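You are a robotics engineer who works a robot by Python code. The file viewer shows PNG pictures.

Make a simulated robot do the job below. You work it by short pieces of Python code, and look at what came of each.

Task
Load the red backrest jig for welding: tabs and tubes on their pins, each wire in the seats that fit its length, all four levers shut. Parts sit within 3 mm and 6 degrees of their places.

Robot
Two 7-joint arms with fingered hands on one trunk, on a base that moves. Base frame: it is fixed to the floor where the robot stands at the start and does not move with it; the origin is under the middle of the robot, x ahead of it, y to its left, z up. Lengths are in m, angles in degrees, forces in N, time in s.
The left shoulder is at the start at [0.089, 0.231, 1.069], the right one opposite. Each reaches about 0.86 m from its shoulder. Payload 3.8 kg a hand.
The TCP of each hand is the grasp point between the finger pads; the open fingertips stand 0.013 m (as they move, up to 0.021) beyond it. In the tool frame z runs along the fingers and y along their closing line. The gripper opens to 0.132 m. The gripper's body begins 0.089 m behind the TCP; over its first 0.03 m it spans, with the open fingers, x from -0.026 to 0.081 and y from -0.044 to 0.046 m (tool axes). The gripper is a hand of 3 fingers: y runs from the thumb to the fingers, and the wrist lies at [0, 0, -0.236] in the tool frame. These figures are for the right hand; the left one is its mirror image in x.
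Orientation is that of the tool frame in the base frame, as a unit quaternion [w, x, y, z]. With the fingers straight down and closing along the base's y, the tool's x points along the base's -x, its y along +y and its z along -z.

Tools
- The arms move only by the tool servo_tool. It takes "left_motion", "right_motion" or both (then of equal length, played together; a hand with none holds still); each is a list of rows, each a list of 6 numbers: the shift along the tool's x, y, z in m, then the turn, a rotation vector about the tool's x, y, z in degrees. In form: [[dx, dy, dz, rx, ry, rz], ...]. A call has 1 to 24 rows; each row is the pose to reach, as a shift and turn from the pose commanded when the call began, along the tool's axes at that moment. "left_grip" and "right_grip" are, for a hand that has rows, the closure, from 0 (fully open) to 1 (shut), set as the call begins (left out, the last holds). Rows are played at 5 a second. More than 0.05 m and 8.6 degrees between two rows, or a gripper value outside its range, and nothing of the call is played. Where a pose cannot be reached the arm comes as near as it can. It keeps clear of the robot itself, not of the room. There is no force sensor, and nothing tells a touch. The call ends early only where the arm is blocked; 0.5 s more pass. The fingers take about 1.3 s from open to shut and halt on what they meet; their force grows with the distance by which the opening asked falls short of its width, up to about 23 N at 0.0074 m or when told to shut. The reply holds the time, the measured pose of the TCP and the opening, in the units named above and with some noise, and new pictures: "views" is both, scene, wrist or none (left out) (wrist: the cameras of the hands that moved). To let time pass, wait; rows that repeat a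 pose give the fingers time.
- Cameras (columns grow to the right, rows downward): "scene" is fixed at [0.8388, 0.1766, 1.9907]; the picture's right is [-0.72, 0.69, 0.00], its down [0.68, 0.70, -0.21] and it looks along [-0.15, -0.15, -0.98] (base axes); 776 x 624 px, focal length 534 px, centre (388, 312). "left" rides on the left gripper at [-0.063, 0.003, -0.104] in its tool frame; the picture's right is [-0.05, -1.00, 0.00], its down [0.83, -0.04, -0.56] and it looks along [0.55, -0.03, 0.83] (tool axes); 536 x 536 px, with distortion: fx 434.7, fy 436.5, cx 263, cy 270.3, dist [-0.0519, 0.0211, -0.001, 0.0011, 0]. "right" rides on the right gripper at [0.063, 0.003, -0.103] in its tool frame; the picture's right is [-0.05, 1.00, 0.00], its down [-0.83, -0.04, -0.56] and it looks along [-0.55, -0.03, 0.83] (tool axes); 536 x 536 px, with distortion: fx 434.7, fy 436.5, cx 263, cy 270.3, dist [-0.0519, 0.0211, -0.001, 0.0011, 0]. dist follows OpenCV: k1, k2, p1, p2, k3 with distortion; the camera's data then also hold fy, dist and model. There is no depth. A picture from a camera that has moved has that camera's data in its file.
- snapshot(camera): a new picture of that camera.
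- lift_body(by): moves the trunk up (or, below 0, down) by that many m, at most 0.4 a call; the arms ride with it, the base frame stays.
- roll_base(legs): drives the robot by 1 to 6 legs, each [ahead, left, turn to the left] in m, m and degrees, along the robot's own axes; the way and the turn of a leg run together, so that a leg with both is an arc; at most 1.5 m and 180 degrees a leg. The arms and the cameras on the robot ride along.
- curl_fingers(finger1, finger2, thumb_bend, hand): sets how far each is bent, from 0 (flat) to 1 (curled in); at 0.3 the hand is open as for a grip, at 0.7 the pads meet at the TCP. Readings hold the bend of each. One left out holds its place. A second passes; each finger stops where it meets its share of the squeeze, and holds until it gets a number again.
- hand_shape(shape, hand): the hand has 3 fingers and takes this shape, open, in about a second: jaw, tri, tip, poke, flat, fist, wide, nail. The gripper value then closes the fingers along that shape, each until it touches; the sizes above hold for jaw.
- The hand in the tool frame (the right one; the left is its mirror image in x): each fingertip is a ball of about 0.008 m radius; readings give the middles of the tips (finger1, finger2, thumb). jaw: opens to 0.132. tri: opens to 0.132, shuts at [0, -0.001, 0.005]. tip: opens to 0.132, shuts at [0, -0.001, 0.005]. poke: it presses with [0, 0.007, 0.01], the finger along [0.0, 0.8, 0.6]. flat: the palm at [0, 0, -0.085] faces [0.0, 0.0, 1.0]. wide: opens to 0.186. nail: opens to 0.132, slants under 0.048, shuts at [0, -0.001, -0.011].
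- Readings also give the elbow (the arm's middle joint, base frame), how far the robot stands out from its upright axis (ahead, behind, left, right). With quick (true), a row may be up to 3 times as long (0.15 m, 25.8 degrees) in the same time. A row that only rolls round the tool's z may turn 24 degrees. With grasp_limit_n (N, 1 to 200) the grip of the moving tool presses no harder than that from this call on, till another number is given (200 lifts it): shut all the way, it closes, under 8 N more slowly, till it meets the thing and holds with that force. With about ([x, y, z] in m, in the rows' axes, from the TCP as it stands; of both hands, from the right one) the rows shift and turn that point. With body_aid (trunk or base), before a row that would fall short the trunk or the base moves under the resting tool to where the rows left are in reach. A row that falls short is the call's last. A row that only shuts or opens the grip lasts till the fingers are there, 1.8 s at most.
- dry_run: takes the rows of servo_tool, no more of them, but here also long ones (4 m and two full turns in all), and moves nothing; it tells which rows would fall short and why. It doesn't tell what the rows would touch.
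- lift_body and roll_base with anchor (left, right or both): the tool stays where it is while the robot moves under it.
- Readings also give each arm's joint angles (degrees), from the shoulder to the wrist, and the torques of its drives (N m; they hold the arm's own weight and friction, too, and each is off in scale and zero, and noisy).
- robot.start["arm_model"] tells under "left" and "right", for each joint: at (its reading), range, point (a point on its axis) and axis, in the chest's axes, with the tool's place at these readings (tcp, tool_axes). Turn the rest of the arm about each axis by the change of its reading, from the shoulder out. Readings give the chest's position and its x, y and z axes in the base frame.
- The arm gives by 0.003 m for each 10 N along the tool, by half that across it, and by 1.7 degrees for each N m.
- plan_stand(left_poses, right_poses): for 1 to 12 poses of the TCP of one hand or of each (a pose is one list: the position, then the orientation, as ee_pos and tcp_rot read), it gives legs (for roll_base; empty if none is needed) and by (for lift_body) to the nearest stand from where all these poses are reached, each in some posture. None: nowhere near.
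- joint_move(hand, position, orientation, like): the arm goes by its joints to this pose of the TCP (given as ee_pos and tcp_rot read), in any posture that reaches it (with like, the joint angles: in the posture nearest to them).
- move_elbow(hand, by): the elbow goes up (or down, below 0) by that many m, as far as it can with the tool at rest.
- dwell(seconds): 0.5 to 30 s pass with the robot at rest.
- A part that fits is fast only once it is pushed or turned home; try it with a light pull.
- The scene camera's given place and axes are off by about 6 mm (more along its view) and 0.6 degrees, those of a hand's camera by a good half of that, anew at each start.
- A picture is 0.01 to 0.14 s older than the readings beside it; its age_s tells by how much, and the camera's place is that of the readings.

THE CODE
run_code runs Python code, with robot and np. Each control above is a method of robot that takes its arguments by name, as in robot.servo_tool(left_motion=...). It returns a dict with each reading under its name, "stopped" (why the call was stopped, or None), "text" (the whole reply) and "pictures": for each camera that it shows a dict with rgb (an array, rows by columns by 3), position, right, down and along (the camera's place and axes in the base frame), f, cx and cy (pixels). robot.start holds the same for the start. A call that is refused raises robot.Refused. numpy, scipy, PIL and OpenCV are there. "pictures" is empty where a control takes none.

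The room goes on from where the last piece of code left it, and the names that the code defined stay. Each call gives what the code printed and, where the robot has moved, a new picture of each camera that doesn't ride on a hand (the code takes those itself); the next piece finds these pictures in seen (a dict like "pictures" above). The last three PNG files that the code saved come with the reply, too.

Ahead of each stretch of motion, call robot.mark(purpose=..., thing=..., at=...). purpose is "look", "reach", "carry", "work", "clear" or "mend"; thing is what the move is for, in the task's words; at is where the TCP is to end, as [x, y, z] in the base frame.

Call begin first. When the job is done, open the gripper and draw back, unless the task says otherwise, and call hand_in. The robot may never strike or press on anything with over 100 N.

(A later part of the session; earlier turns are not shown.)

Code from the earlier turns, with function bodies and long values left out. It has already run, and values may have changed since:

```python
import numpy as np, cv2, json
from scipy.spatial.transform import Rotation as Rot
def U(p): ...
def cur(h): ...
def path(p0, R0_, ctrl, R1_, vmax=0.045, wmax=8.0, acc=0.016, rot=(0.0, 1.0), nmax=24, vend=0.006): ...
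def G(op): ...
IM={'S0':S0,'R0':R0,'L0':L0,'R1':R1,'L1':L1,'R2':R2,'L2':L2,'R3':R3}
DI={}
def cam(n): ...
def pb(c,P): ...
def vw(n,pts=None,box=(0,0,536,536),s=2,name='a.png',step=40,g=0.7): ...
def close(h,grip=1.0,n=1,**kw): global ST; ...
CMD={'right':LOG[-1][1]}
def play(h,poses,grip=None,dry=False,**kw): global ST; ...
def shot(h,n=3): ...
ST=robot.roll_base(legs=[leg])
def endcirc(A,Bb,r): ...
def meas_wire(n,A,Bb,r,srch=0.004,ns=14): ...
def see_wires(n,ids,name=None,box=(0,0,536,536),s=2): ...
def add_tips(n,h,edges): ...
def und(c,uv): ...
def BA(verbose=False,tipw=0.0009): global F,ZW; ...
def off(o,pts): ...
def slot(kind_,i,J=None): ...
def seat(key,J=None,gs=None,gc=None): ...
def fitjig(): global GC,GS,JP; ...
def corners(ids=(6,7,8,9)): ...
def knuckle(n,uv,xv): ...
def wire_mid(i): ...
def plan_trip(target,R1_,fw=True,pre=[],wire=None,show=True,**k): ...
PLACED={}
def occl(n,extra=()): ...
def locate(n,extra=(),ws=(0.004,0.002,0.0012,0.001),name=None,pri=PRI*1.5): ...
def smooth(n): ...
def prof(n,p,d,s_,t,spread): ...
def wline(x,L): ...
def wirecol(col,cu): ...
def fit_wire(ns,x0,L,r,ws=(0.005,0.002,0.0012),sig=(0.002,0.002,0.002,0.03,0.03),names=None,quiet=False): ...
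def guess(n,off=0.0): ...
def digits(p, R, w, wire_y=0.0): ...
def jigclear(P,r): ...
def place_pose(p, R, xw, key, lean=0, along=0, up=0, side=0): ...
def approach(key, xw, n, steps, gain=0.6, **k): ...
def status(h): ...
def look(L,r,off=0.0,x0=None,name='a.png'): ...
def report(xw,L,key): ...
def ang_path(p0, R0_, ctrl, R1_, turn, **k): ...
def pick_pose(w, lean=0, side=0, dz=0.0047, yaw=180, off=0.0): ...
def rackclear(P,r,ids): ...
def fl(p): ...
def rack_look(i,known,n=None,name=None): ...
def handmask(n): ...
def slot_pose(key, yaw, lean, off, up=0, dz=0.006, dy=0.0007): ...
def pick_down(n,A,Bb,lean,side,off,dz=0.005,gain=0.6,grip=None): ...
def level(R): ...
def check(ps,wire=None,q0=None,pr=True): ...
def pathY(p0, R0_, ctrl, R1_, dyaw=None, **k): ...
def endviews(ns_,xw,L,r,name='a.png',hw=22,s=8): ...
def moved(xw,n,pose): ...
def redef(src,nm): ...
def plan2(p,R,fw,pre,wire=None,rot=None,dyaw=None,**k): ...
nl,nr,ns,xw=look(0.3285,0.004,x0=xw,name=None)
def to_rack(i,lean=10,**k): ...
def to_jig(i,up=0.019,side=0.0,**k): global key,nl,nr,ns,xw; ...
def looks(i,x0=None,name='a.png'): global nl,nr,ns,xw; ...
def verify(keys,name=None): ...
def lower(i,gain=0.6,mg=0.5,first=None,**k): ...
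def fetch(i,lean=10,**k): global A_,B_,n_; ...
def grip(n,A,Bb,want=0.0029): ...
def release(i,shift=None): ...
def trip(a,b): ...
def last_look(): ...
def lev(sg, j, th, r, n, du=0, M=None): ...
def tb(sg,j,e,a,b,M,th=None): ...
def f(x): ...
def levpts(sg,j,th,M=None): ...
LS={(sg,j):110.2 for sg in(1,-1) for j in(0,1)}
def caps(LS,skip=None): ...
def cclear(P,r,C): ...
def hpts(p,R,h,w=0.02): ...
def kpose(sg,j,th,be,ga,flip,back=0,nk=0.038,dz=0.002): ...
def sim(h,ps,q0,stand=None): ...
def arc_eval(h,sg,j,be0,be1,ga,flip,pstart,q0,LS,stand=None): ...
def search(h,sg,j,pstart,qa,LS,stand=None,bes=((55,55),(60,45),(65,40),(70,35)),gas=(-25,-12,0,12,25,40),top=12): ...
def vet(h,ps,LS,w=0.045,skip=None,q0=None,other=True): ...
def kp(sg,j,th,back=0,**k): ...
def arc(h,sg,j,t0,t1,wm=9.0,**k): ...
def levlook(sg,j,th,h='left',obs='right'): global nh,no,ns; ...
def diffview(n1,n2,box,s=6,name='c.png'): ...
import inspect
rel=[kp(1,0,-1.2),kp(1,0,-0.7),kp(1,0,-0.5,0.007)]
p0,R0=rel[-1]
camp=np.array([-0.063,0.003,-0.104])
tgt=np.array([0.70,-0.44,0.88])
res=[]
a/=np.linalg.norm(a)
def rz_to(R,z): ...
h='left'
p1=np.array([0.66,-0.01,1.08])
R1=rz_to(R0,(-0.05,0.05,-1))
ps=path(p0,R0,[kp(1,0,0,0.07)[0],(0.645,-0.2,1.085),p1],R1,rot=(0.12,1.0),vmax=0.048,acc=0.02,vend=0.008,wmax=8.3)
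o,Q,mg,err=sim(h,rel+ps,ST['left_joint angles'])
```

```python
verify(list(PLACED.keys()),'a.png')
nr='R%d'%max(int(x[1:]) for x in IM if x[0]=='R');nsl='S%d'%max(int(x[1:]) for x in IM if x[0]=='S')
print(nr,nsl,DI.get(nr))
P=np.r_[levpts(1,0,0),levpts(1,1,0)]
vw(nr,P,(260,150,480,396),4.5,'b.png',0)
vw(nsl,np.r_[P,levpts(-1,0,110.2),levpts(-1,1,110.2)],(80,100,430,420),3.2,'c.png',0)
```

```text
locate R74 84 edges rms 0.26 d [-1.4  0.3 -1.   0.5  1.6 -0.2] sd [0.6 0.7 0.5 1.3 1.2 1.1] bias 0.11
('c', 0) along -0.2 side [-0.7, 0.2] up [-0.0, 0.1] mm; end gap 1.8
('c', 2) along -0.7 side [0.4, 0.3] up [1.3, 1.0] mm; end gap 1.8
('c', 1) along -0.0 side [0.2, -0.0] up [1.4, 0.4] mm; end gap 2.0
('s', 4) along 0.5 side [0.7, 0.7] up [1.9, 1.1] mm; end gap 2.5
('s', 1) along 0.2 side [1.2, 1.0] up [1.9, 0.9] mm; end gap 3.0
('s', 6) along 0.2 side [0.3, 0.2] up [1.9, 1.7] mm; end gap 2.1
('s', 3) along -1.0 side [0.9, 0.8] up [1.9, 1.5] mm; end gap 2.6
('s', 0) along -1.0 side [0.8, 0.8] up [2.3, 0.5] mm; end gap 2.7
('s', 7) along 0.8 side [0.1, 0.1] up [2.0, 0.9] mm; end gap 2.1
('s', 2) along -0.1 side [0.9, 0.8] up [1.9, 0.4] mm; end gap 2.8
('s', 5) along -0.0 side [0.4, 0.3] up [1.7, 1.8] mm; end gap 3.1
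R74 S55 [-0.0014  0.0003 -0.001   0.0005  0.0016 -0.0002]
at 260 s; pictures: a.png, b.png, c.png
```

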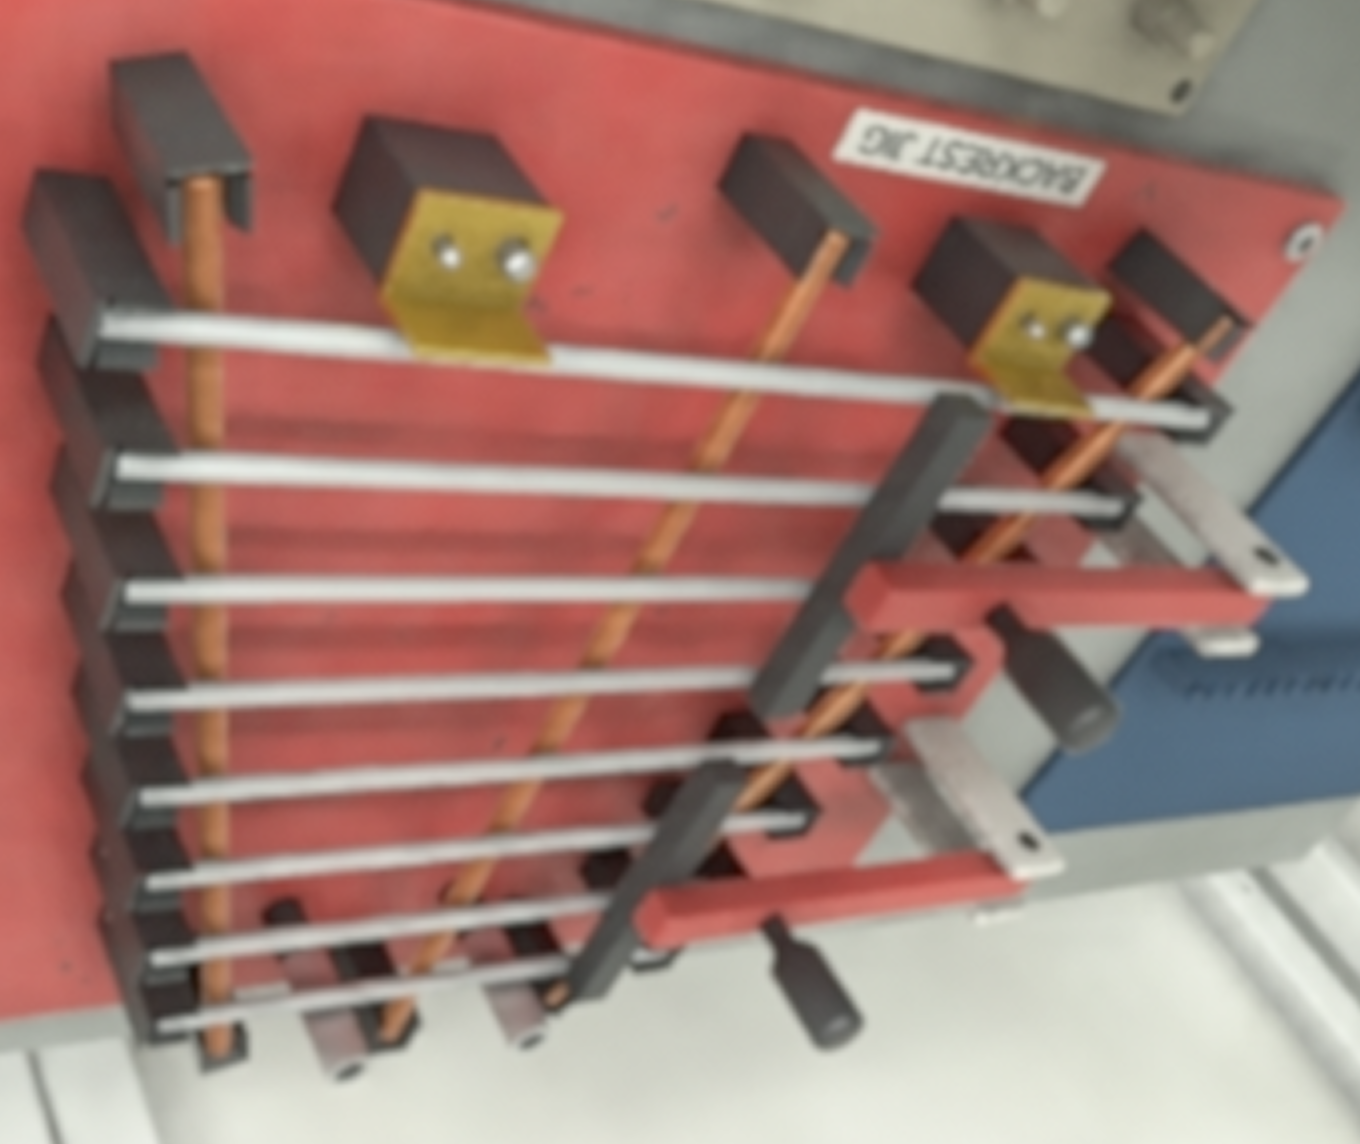

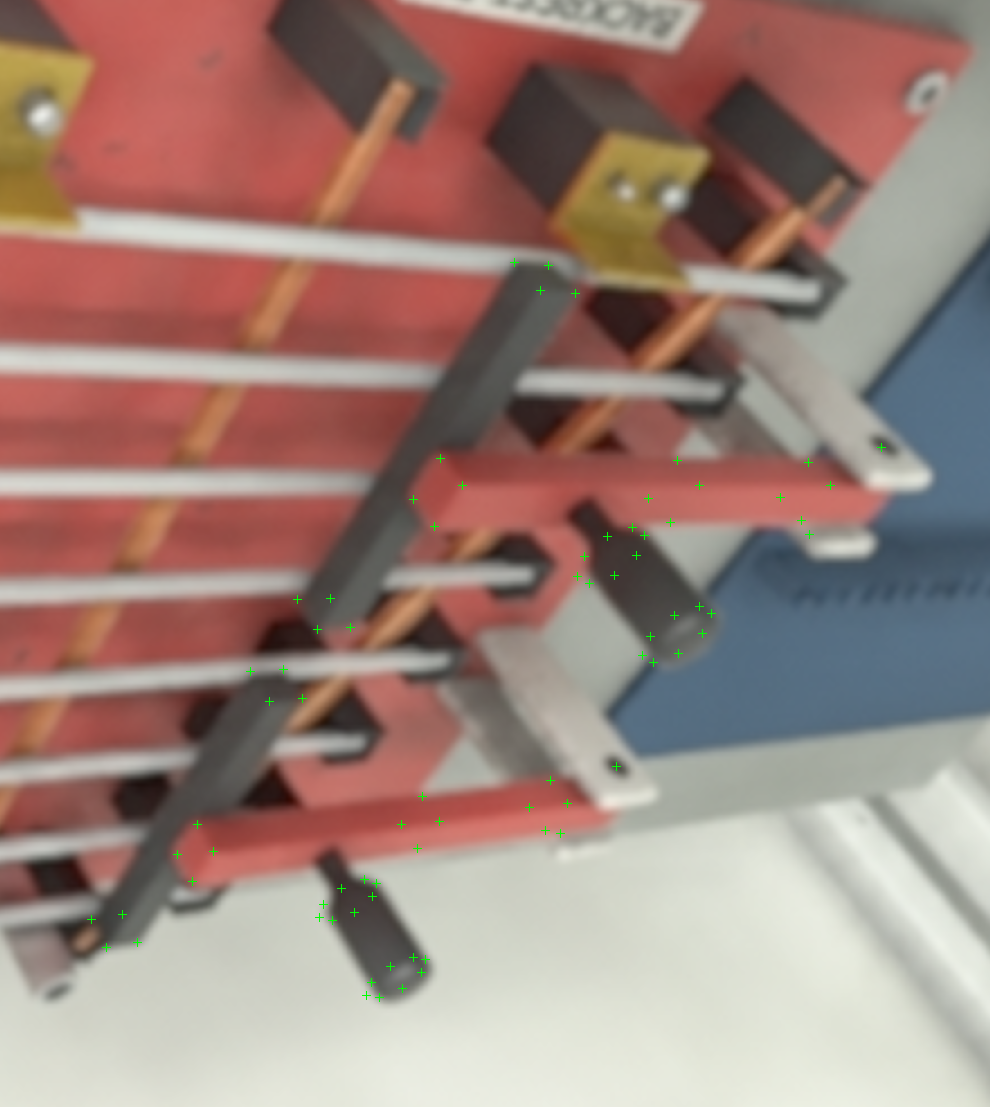

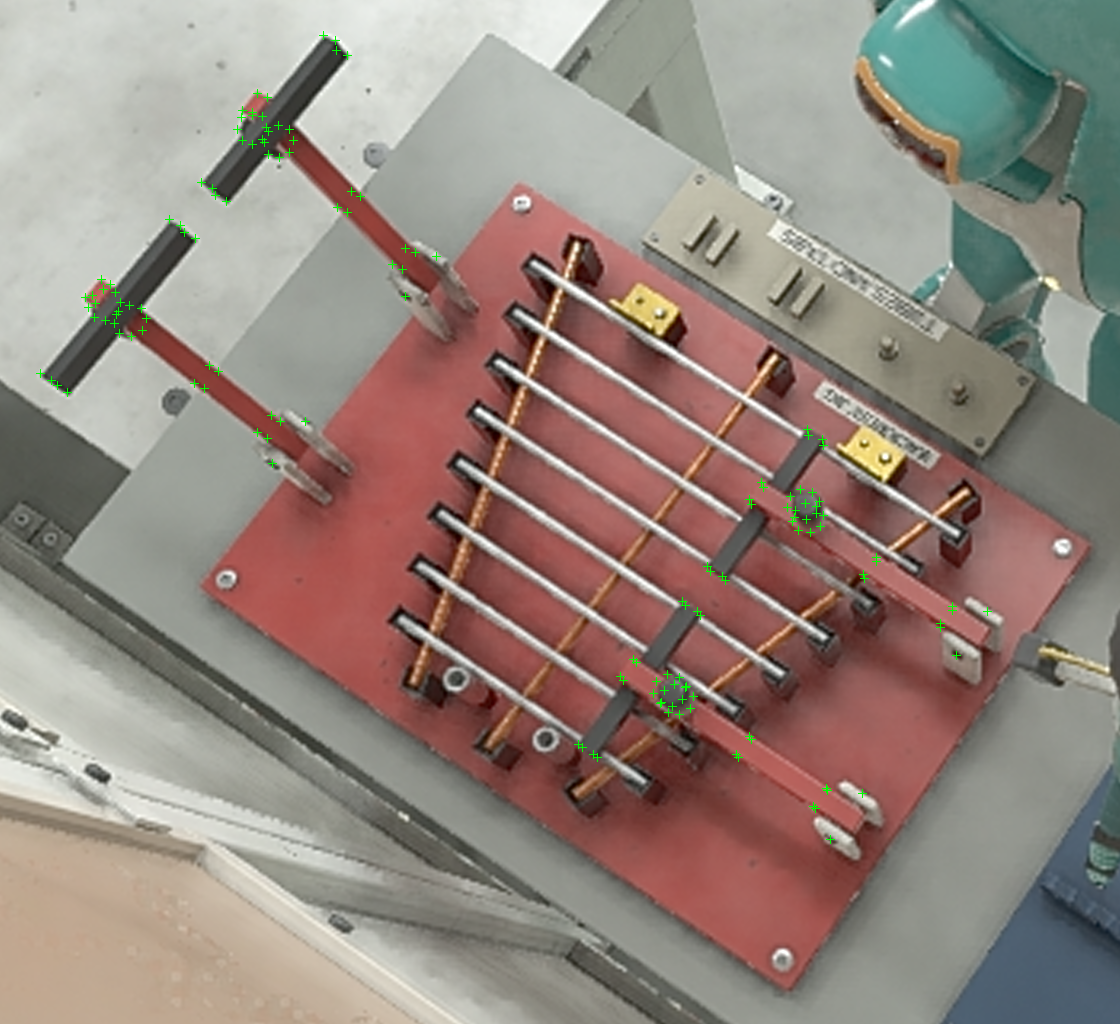

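```python
h='right'
p0,R0=CMD[h];p1,R1=kp(-1,0,110.2,0.05)
print(p0,cur(h)[0],p1,R1[:,2].round(2),kp(-1,0,110.2,0.115)[0],np.degrees(Rot.from_matrix(R0.T@R1).magnitude()))
for name,ctrl,rot in [('A',[(0.47,-0.72,1.12),kp(-1,0,110.2,0.115)[0],p1],(0.0,0.85)),
                      ('B',[(0.49,-0.74,1.11),kp(-1,0,110.2,0.10)[0],p1],(0.0,0.85)),
                      ('C',[(0.47,-0.76,1.11),kp(-1,0,110.2,0.12)[0],p1],(0.0,0.8))]:
    ps=path(p0,R0,ctrl,R1,rot=rot,vmax=0.048,acc=0.02,vend=0.008,wmax=8.3)
    print(name);q=vet(h,ps,LS,0.08,skip=None)
ap=[kp(-1,0,110.2,b) for b in (0.044,0.032,0.016,0.004,0)]
ar=arc(h,-1,0,110.2,-1.5);L2=dict(LS);del L2[-1,0]
q1=vet(h,ap,LS,0.042,skip=(-1,0),q0=q);q2=vet(h,ar,L2,0.016,q0=q1)
```

```text
[ 0.4555 -0.6211  1.0829] [ 0.455  -0.6207  1.0836] [ 0.6237 -0.7242  1.0427] [ 0.13  0.71 -0.7 ] [ 0.6155 -0.7701  1.088 ] 114.52933640197892
A
17 rows err 0.0003 marg 16 hand 0.046 arm 0.208 head 0.327 other arm 0.461 elbow v -0.841 -0.817 step 0.0267 7.93 q [ 79.  87. -69.  79. 145. -83.  -9.]
   [0.086, 0.093, 0.102, 0.091, 0.082, 0.075, 0.071, 0.069, 0.07, 0.074, 0.075, 0.075, 0.071, 0.068, 0.063, 0.053, 0.046]
B
17 rows err 0.0003 marg 16 hand 0.046 arm 0.208 head 0.326 other arm 0.46 elbow v -0.842 -0.818 step 0.0256 7.9 q [ 79.  87. -69.  79. 145. -83. -10.]
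   [0.084, 0.089, 0.095, 0.083, 0.074, 0.066, 0.062, 0.062, 0.065, 0.069, 0.071, 0.072, 0.067, 0.064, 0.061, 0.052, 0.046]
C
17 rows err 0.0 marg 16 hand 0.046 arm 0.208 head 0.328 other arm 0.463 elbow v -0.842 -0.817 step 0.0331 8.2 q [ 78.  87. -68.  79. 145. -83.  -9.]
   [0.087, 0.097, 0.1, 0.09, 0.083, 0.079, 0.077, 0.079, 0.083, 0.087, 0.09, 0.091, 0.085, 0.08, 0.066, 0.053, 0.046]
5 rows err 0.0002 marg 19 hand 0.021 arm 0.159 head 0.397 other arm 0.521 elbow v -0.84 -0.84 step 0.016 0.0 q [ 76.  85. -69.  86. 144. -75.  -8.]
   [0.033, 0.029, 0.025, 0.022, 0.021]
16 rows err 0.0003 marg 11 hand 0.022 arm 0.106 head 0.087 other arm 0.162 elbow v -0.84 -0.586 step 0.0202 6.69 q [ 111.   24.  -99.  103.   86. -104.   76.]
   [0.045, 0.034, 0.026, 0.022, 0.026, 0.04, 0.058, 0.079, 0.1, 0.121, 0.136, 0.104, 0.079, 0.062, 0.051, 0.045]
at 260 s; pictures: none, as the robot has not moved
```

```python
h='right'
ps=path(p0,R0,[(0.47,-0.72,1.12),kp(-1,0,110.2,0.115)[0],p1],R1,rot=(0.0,0.85),vmax=0.048,acc=0.02,vend=0.008,wmax=8.3)
robot.mark(purpose='reach',thing='near right lever',at=fl(ap[-1][0]))
play(h,ps,G(0.042))
n=shot(h);DI[n]=np.zeros(6);vw(n,np.r_[levpts(-1,0,110.2),levpts(-1,1,110.2)],name='a.png',s=2)
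```

```text
right t 264.1 tcp [ 0.624  -0.723   1.0437] rpy [ 10.7   45.07 -85.35] open 0.0421 elbow [ 0.301 -0.838  1.22 ] q [77.5, 85.6, -67.6, 78.4, 144.6, -83.5, -9.1] stopped None
  miss mm [0.3 1.2 1. ] 17 rows
R75 tcp by camera [ 0.6232 -0.7229  1.0431] [ 10.67  45.06 -85.27] - cmd [-0.5  1.3  0.4]
at 264 s; pictures: scene, a.png
```

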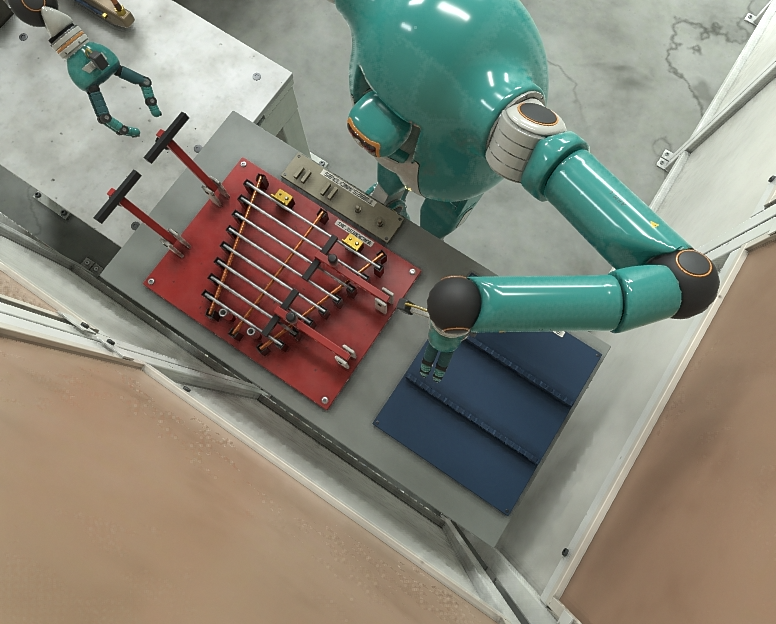

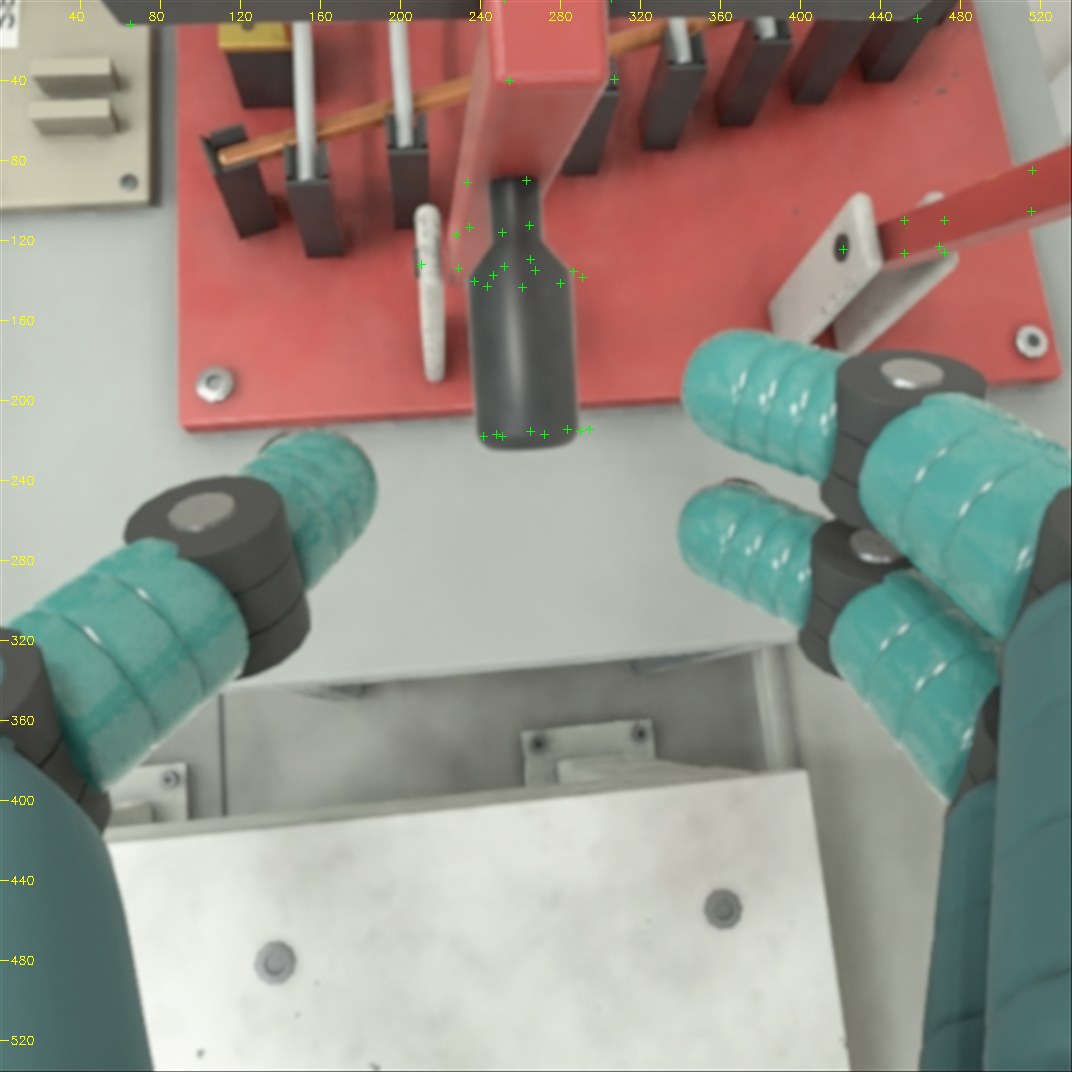

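```python
h='right'
play(h,ap)
close(h,1.0,2,grasp_limit_n=15)
n=shot(h);DI[n]=np.zeros(6);vw(n,levpts(-1,0,110.2),name='a.png',s=1.5)
vet(h,ar,L2,0.016)
```

```text
right t 265.4 tcp [ 0.6303 -0.6883  1.0073] rpy [ 10.58  45.08 -85.22] open 0.0421 elbow [ 0.307 -0.84   1.216] q [76.4, 84.7, -70.2, 85.1, 144.0, -75.0, -7.9] stopped None
  miss mm [ 0.3  0.5 -0.6] 5 rows
right t 267.4 tcp [ 0.6298 -0.6879  1.0068] rpy [ 10.76  45.15 -85.04] open 0.0158 elbow [ 0.304 -0.835  1.212] q [76.3, 84.6, -70.2, 85.0, 144.1, -75.1, -8.0] stopped None
 tips [[0.0123, 0.0146, 0.0038], [-0.0119, 0.0144, 0.0047], [0.0002, -0.0155, 0.0042]]
R76 tcp by camera [ 0.6297 -0.6863  1.0073] [ 10.89  45.1  -85.02] - cmd [-0.3  2.5 -0.6]
16 rows err 0.0003 marg 11 hand 0.022 arm 0.106 head 0.087 other arm 0.162 elbow v -0.839 -0.585 step 0.0202 6.69 q [ 111.   24.  -99.  103.   86. -104.   76.]
   [0.045, 0.034, 0.026, 0.022, 0.026, 0.04, 0.058, 0.079, 0.1, 0.121, 0.136, 0.104, 0.079, 0.062, 0.051, 0.045]
at 267 s; pictures: scene, a.png
```

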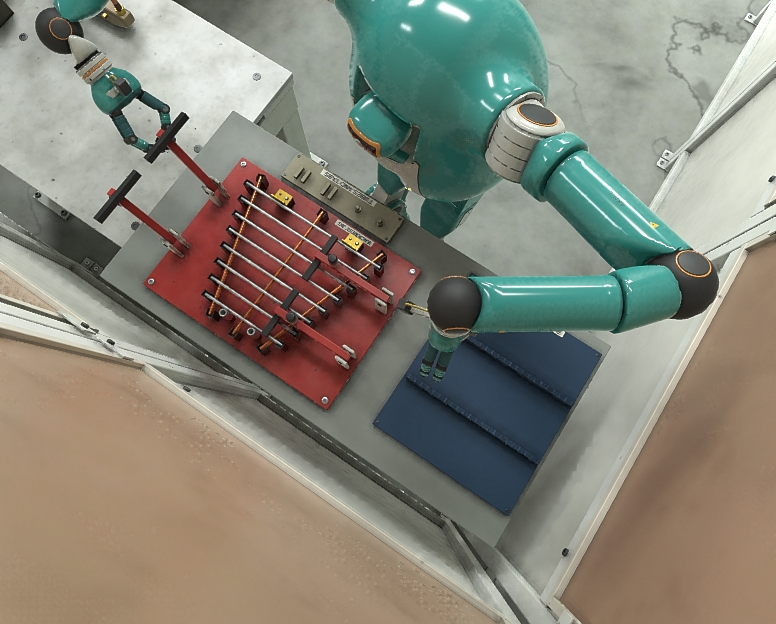

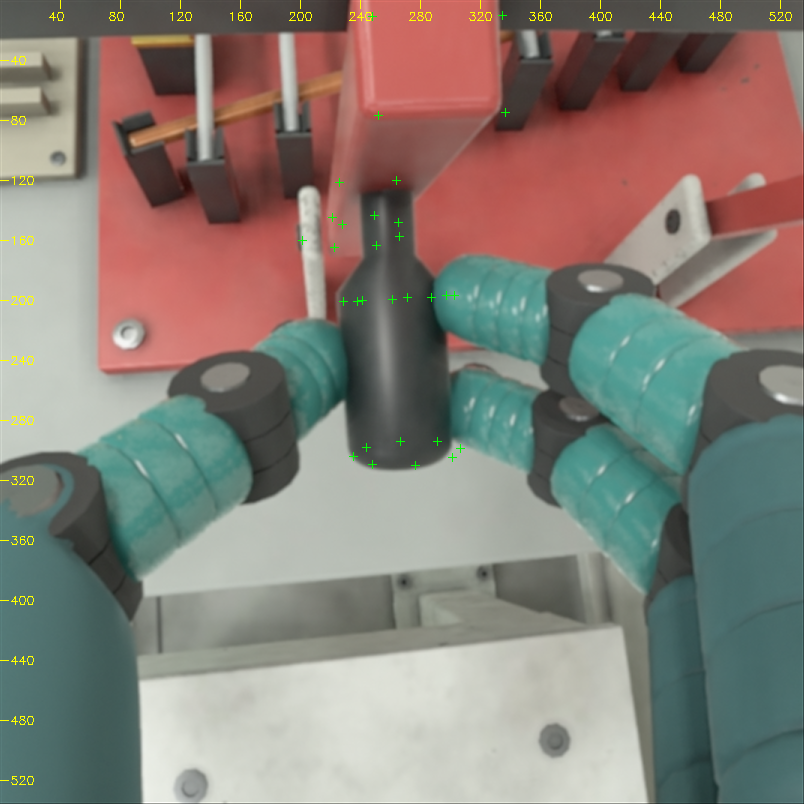

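```python
h='right'
robot.mark(purpose='work',thing='near right lever',at=fl(ar[-1][0]))
play(h,ar)
n=shot(h);DI[n]=np.zeros(6);vw(n,levpts(-1,0,0),name='a.png',s=2)
ns=shot('scene');vw(ns,np.r_[levpts(-1,0,0),levpts(-1,1,110.2)],(80,100,430,420),3.2,'c.png',0)
```

```text
right t 271.1 tcp [ 0.6305 -0.4788  0.9396] rpy [ -0.09 -41.91 -82.23] open 0.0149 elbow [ 0.541 -0.575  1.262] q [114.5, 23.5, -102.3, 102.4, 89.0, -100.6, 75.9] stopped None
  miss mm [ 0.4 -0.4  3.2] 16 rows
R77 tcp by camera [ 0.6283 -0.479   0.9408] [  0.13 -41.87 -82.3 ] - cmd [-1.8 -0.5  4.3]
at 271 s; pictures: scene, a.png, c.png
```

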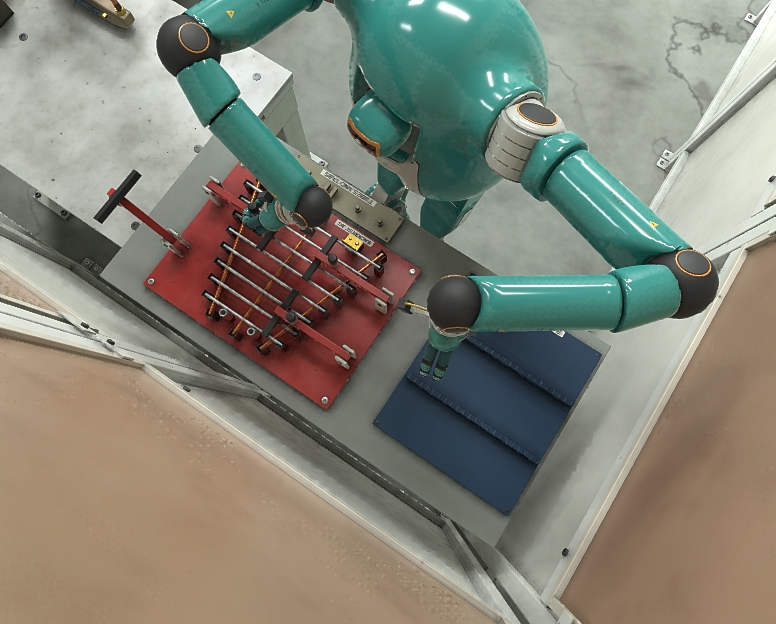

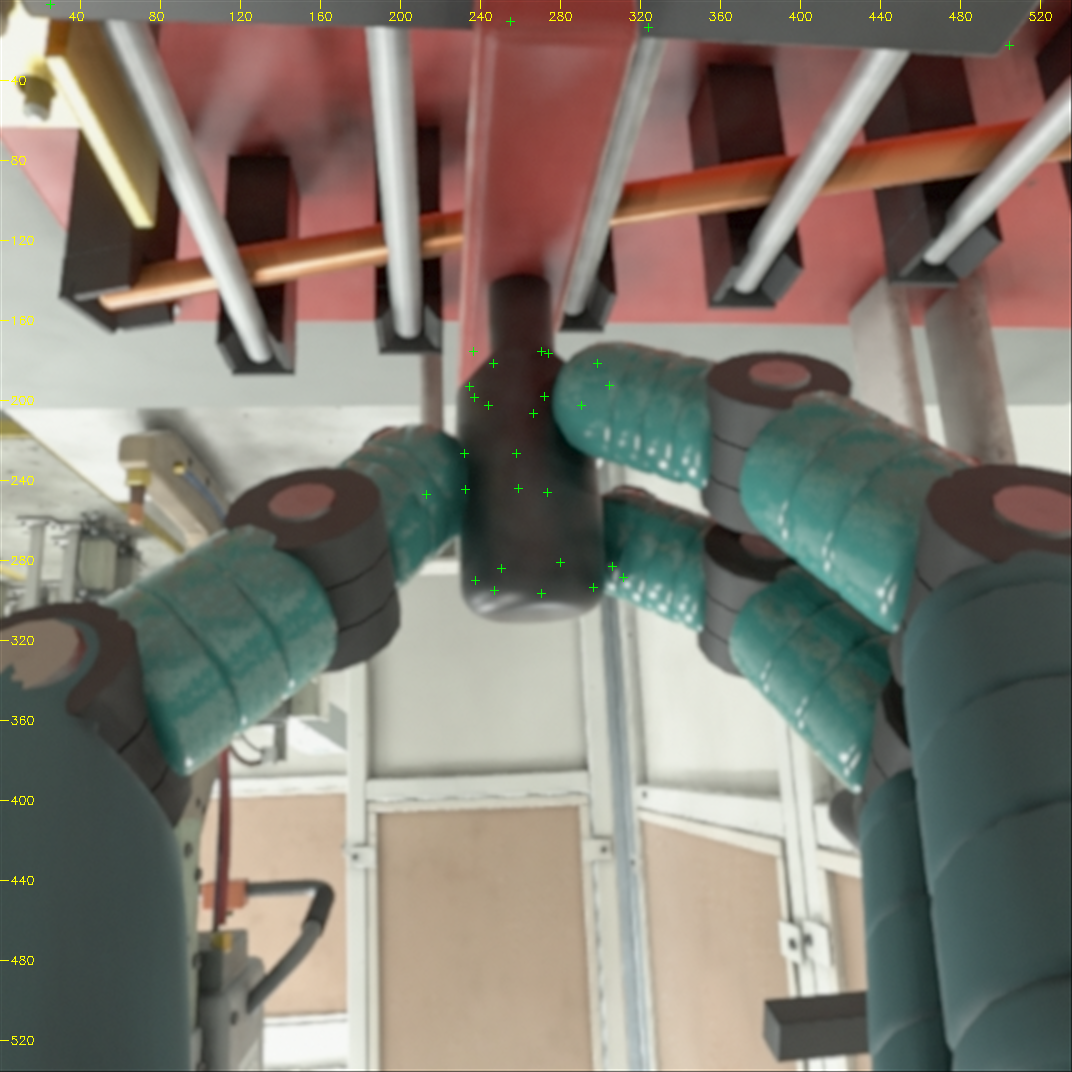

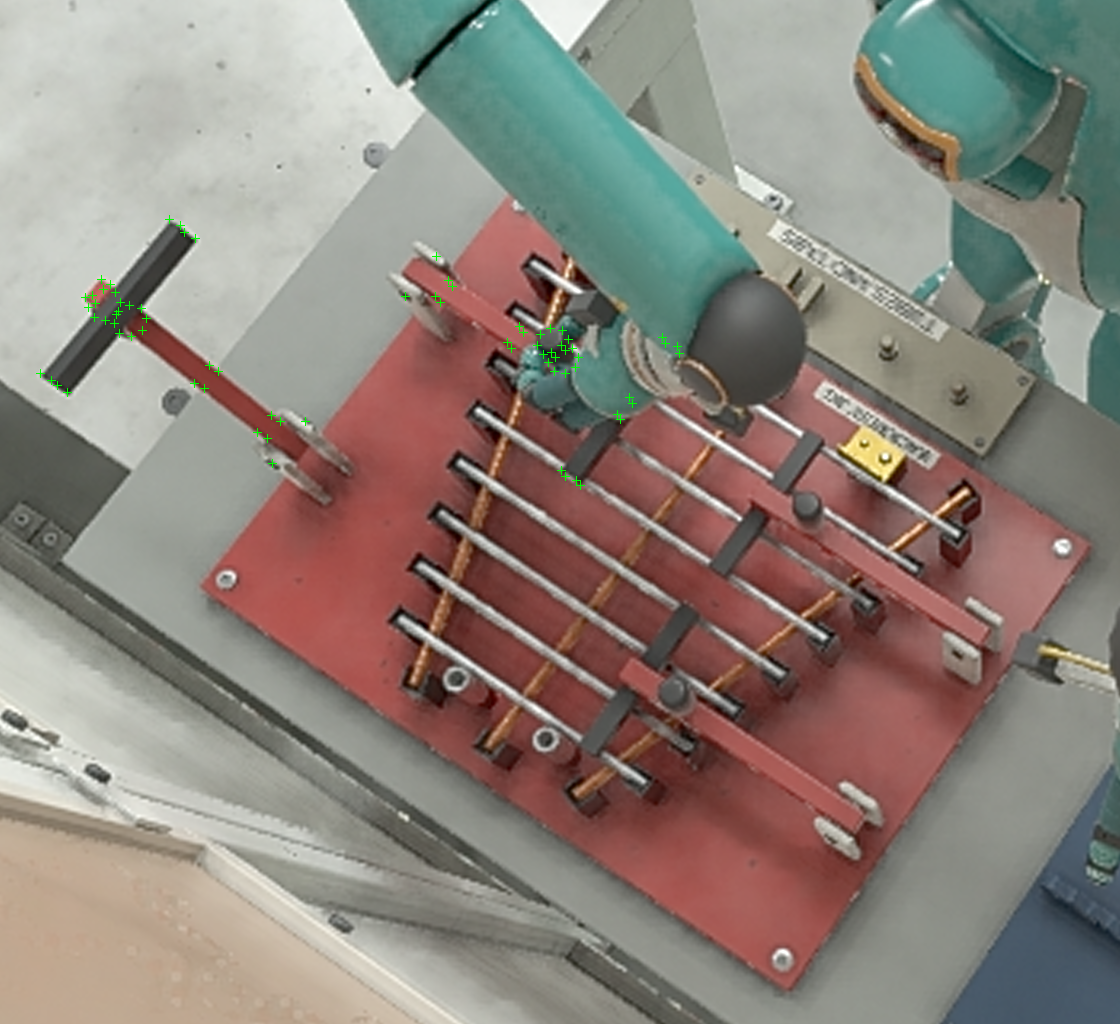

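```python
try:
    locate(n,list(PLACED.values()),ws=(0.004,0.002,0.0012))
except Exception as e: print('ERR',e)
print(DI[n])
W=np.concatenate([np.array([A,Bb]) for A,Bb,r in PLACED.values()])
vw(n,np.r_[levpts(-1,0,0),W],(0,0,536,330),2.4,'a.png')
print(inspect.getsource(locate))
```

```text
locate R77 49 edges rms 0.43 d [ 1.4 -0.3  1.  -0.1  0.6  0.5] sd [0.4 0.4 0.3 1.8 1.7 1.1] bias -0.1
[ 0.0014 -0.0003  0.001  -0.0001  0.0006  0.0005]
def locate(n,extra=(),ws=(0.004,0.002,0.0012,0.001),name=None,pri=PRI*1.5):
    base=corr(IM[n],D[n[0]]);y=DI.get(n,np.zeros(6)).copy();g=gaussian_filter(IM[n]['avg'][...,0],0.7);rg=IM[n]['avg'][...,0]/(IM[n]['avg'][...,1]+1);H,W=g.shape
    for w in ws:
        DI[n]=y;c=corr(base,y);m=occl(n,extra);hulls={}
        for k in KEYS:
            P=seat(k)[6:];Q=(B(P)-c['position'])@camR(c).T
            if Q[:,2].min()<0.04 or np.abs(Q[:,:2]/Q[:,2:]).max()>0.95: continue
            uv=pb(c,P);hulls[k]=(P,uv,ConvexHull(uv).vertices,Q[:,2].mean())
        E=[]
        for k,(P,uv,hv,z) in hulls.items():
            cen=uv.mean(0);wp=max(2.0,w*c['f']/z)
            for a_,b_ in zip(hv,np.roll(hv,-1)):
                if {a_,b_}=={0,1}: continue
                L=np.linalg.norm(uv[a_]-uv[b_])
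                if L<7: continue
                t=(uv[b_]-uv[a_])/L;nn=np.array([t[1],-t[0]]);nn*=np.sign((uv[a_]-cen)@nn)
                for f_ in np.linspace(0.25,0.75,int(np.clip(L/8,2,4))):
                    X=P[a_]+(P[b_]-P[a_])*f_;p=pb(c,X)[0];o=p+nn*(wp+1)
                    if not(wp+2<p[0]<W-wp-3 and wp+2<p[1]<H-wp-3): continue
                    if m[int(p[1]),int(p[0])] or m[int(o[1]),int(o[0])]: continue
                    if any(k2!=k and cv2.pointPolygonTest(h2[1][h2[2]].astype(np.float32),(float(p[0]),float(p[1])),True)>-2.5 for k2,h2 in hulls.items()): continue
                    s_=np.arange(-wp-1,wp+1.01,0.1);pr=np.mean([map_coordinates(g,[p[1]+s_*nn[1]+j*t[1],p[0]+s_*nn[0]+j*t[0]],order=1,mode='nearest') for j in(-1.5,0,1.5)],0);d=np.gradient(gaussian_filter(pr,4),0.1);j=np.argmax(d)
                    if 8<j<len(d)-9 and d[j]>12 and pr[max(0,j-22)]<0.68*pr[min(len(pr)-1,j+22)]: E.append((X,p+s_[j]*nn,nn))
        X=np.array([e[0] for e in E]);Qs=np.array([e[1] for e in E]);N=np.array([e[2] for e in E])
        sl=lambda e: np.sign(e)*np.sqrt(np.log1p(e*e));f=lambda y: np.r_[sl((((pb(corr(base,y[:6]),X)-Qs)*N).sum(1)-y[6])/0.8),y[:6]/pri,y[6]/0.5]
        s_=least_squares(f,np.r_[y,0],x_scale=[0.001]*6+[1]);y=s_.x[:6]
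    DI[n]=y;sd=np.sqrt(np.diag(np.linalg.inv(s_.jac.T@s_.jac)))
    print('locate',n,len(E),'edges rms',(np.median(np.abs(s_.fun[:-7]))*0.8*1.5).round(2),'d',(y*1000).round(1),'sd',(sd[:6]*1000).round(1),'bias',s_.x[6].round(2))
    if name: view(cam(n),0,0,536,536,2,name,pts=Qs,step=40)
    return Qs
at 271 s; pictures: a.png
```

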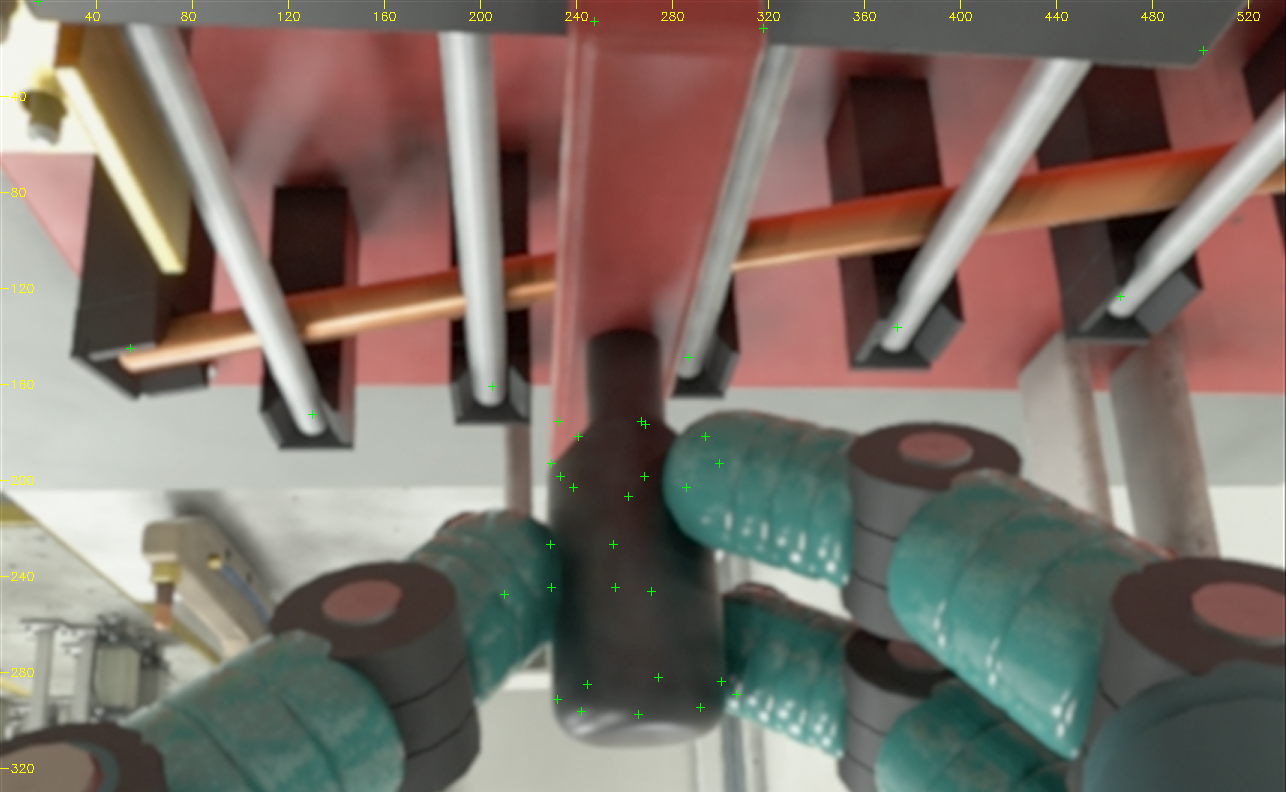

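```python
h='right';LS[-1,0]=0
rel=[kp(-1,0,-1.2),kp(-1,0,-0.7),kp(-1,0,-0.5,0.007)]
p0,R0=rel[-1];p1,R1=kp(-1,1,110.2,0.05);c1=kp(-1,0,0,0.07)[0];c3=kp(-1,1,110.2,0.115)[0]
print(p0,c1,c3,p1,np.degrees(Rot.from_matrix(R0.T@R1).magnitude()))
cand={'A':([c1,(0.62,-0.52,1.10),(0.66,-0.74,1.12),c3,p1],(0.12,0.8)),
      'B':([c1,(0.61,-0.55,1.08),(0.62,-0.76,1.09),c3,p1],(0.12,0.8)),
      'C':([c1,(0.64,-0.52,1.13),(0.70,-0.73,1.15),c3,p1],(0.12,0.8))}
for name,(ctrl,rot) in cand.items():
    ps=path(p0,R0,ctrl,R1,rot=rot,vmax=0.048,acc=0.02,vend=0.008,wmax=8.3)
    print(name);q=vet(h,rel+ps,LS,0.042,skip=None)
ap=[kp(-1,1,110.2,b) for b in (0.044,0.032,0.016,0.004,0)]
ar=arc(h,-1,1,110.2,-1.5);L2=dict(LS);del L2[-1,1]
q1=vet(h,ap,LS,0.042,skip=(-1,1),q0=q);q2=vet(h,ar,L2,0.016,q0=q1)
```

```text
[ 0.6295 -0.4746  0.944 ] [ 0.6238 -0.4349  0.9934] [ 0.7337 -0.7678  1.0817] [ 0.7558 -0.7232  1.0399] 87.40580116792822
A
20 rows err 0.0002 marg 11 hand 0.01 arm 0.108 head 0.084 other arm 0.134 elbow v -0.834 -0.569 step 0.0451 8.0 q [ 86.  70. -74.  58. 147. -75. -19.]
   [0.01, 0.01, 0.01, 0.014, 0.035, 0.066, 0.092, 0.114, 0.105, 0.087, 0.07, 0.058, 0.052, 0.056, 0.068, 0.087, 0.083, 0.059, 0.042, 0.033]
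B
20 rows err 0.0002 marg 11 hand 0.01 arm 0.108 head 0.084 other arm 0.138 elbow v -0.837 -0.573 step 0.0452 8.02 q [ 89.  71. -80.  58. 151. -74. -21.]
   [0.01, 0.01, 0.01, 0.014, 0.033, 0.057, 0.081, 0.104, 0.088, 0.072, 0.062, 0.061, 0.066, 0.072, 0.085, 0.096, 0.085, 0.06, 0.042, 0.033]
C
20 rows err 0.0002 marg 11 hand 0.01 arm 0.108 head 0.084 other arm 0.133 elbow v -0.827 -0.569 step 0.0462 8.08 q [ 83.  70. -70.  58. 144. -76. -17.]
   [0.01, 0.01, 0.01, 0.014, 0.037, 0.072, 0.103, 0.126, 0.117, 0.101, 0.086, 0.074, 0.067, 0.068, 0.077, 0.084, 0.083, 0.059, 0.042, 0.033]
5 rows err 0.0003 marg 21 hand 0.02 arm 0.159 head 0.355 other arm 0.533 elbow v -0.809 -0.803 step 0.016 0.0 q [ 82.  67. -70.  61. 142. -70. -16.]
   [0.03, 0.025, 0.022, 0.02, 0.02]
16 rows err 0.0003 marg 24 hand 0.062 arm 0.117 head 0.144 other arm 0.164 elbow v -0.804 -0.539 step 0.0202 6.84 q [ 116.   17. -109.   76.   83.  -87.   45.]
   [0.138, 0.138, 0.138, 0.137, 0.137, 0.137, 0.137, 0.133, 0.118, 0.103, 0.09, 0.079, 0.072, 0.067, 0.065, 0.062]
at 271 s; pictures: none, as the robot has not moved
```

```python
h='right'
ctrl,rot=cand['C'];ps=path(p0,R0,ctrl,R1,rot=rot,vmax=0.048,acc=0.02,vend=0.008,wmax=8.3)
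robot.mark(purpose='clear',thing='near right lever',at=fl(rel[-1][0]))
play(h,rel,G(0.042))
robot.mark(purpose='reach',thing='far right lever',at=fl(ap[-1][0]))
play(h,ps)
n=shot(h);DI[n]=np.zeros(6);vw(n,np.r_[levpts(-1,0,0),levpts(-1,1,110.2)],name='a.png',s=2)
ns=shot('scene');vw(ns,np.r_[levpts(-1,0,0),levpts(-1,1,110.2)],(80,100,430,420),3.2,'c.png',0)
```

```text
right t 272.1 tcp [ 0.63   -0.4731  0.9445] rpy [  0.2  -40.39 -82.26] open 0.0397 elbow [ 0.543 -0.578  1.264] q [114.9, 24.1, -101.2, 102.6, 89.5, -100.3, 75.5] stopped None
  miss mm [0.6 1.5 0.5] 3 rows
right t 276.0 tcp [ 0.754  -0.7203  1.0414] rpy [ 28.7   43.05 -77.43] open 0.0432 elbow [ 0.385 -0.809  1.2  ] q [83.9, 69.8, -70.9, 58.0, 144.4, -75.3, -17.4] stopped None
  miss mm [-1.8  2.9  1.5] 17 rows
R78 tcp by camera [ 0.7545 -0.7211  1.0402] [ 28.8   42.98 -77.56] - cmd [-1.3  2.1  0.3]
at 276 s; pictures: scene, a.png, c.png
```

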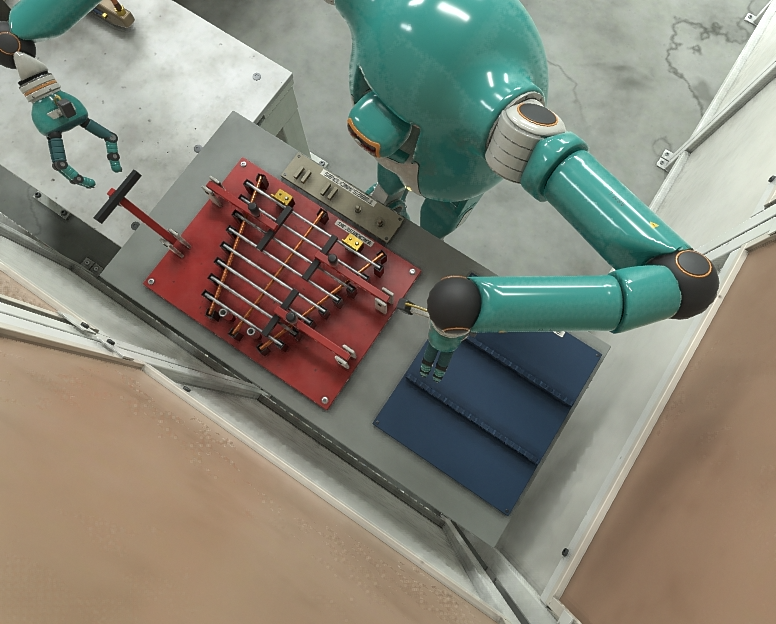

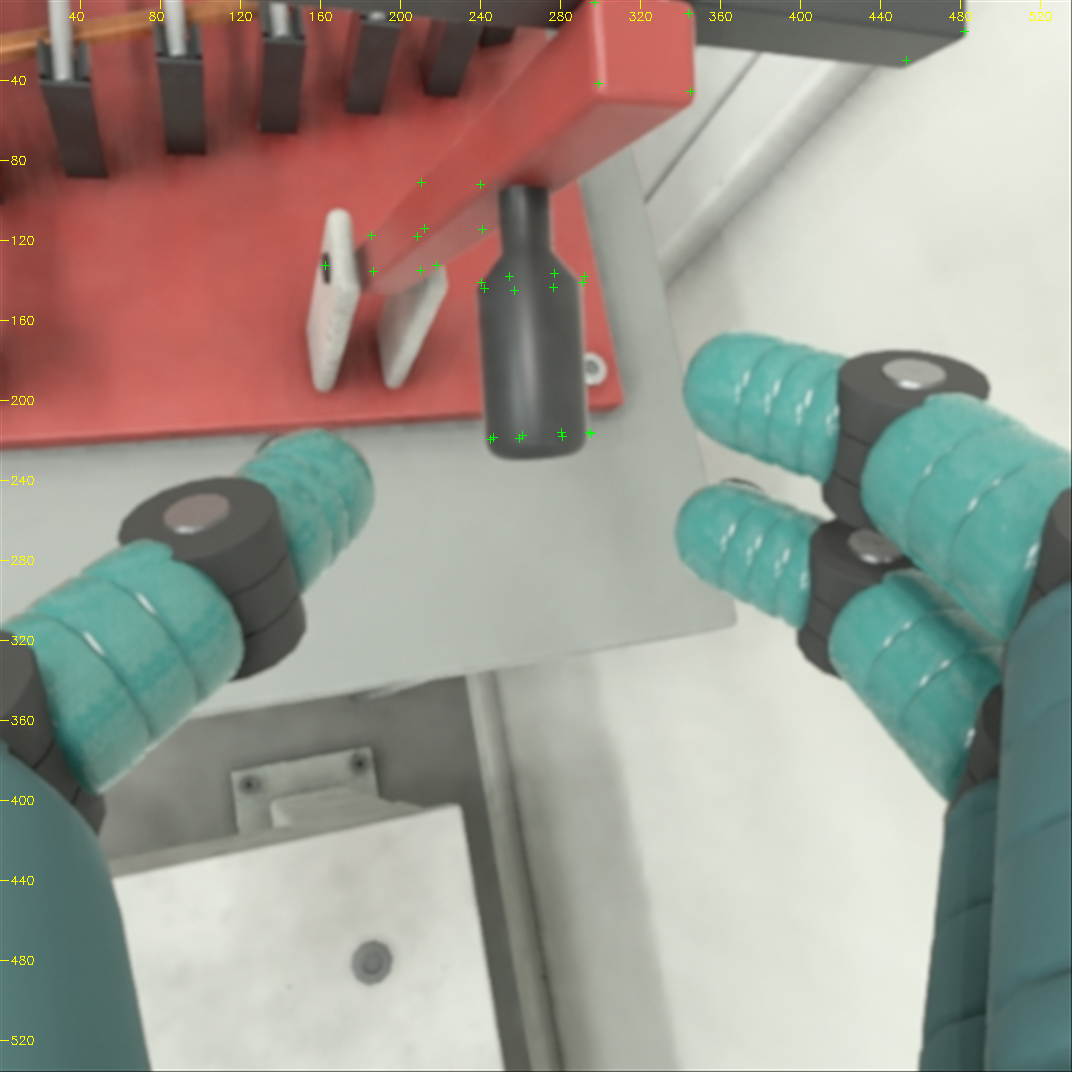

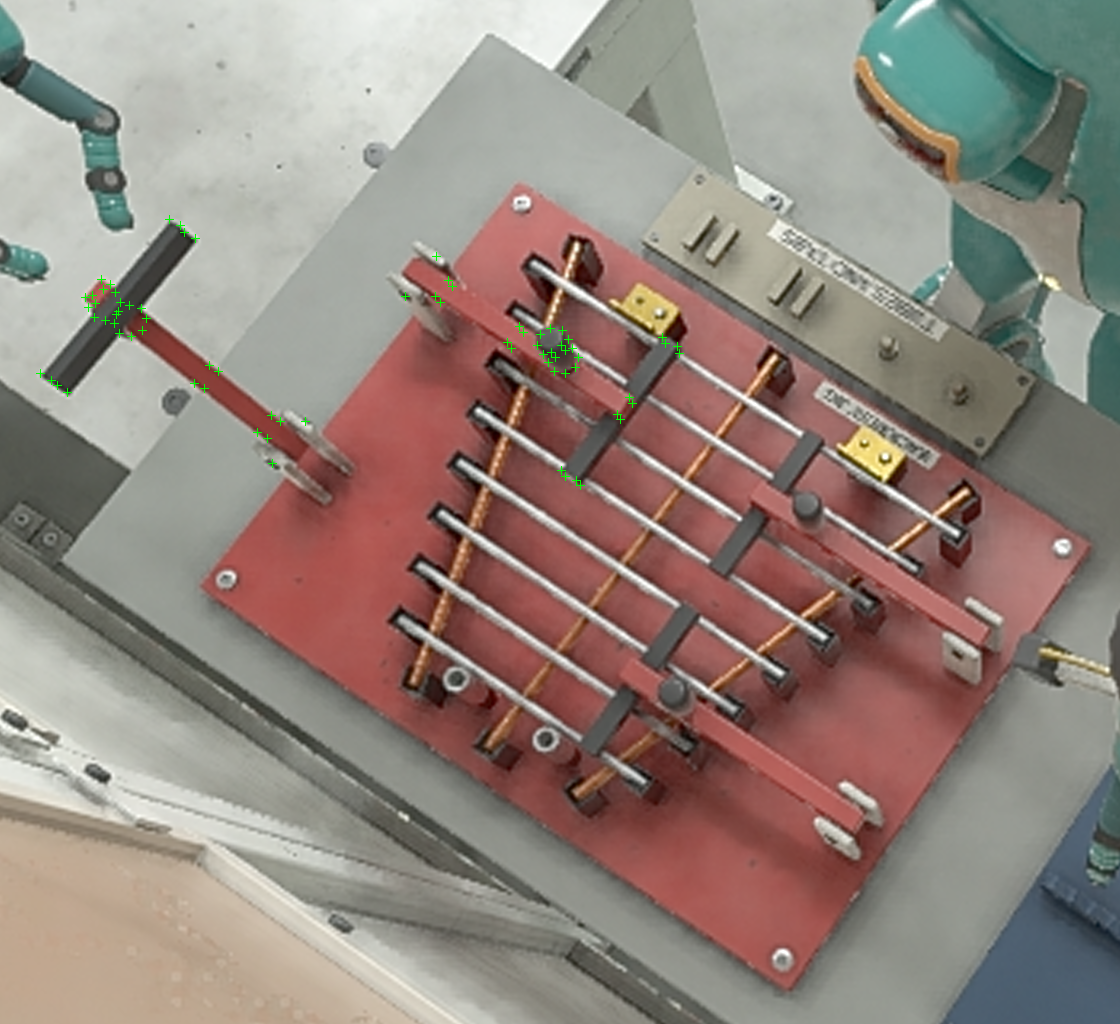

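```python
h='right'
play(h,ap)
close(h,1.0,2,grasp_limit_n=15)
n=shot(h);DI[n]=np.zeros(6);vw(n,levpts(-1,1,110.2),name='a.png',s=1.5)
vet(h,ar,L2,0.016)
```

```text
right t 277.2 tcp [ 0.7712 -0.6898  1.0087] rpy [ 28.89  42.91 -77.49] open 0.0432 elbow [ 0.399 -0.803  1.181] q [80.7, 65.8, -67.8, 59.9, 140.7, -70.6, -15.4] stopped None
  miss mm [-1.6 -0.9  0.9] 5 rows
right t 279.1 tcp [ 0.7712 -0.6902  1.0091] rpy [ 28.82  43.   -77.49] open 0.0165 elbow [ 0.399 -0.803  1.181] q [80.7, 65.8, -67.8, 59.9, 140.7, -70.6, -15.4] stopped None
 tips [[0.0118, 0.014, 0.0044], [-0.0112, 0.0138, 0.0045], [0.0005, -0.0168, 0.0038]]
R79 tcp by camera [ 0.7721 -0.6898  1.0086] [ 28.82  43.01 -77.52] - cmd [-0.7 -1.   0.8]
16 rows err 0.0003 marg 26 hand 0.062 arm 0.117 head 0.145 other arm 0.164 elbow v -0.805 -0.544 step 0.0202 6.84 q [ 114.   17. -107.   76.   81.  -89.   44.]
   [0.138, 0.138, 0.138, 0.137, 0.137, 0.137, 0.137, 0.133, 0.118, 0.103, 0.09, 0.079, 0.072, 0.067, 0.065, 0.062]
at 279 s; pictures: scene, a.png
```

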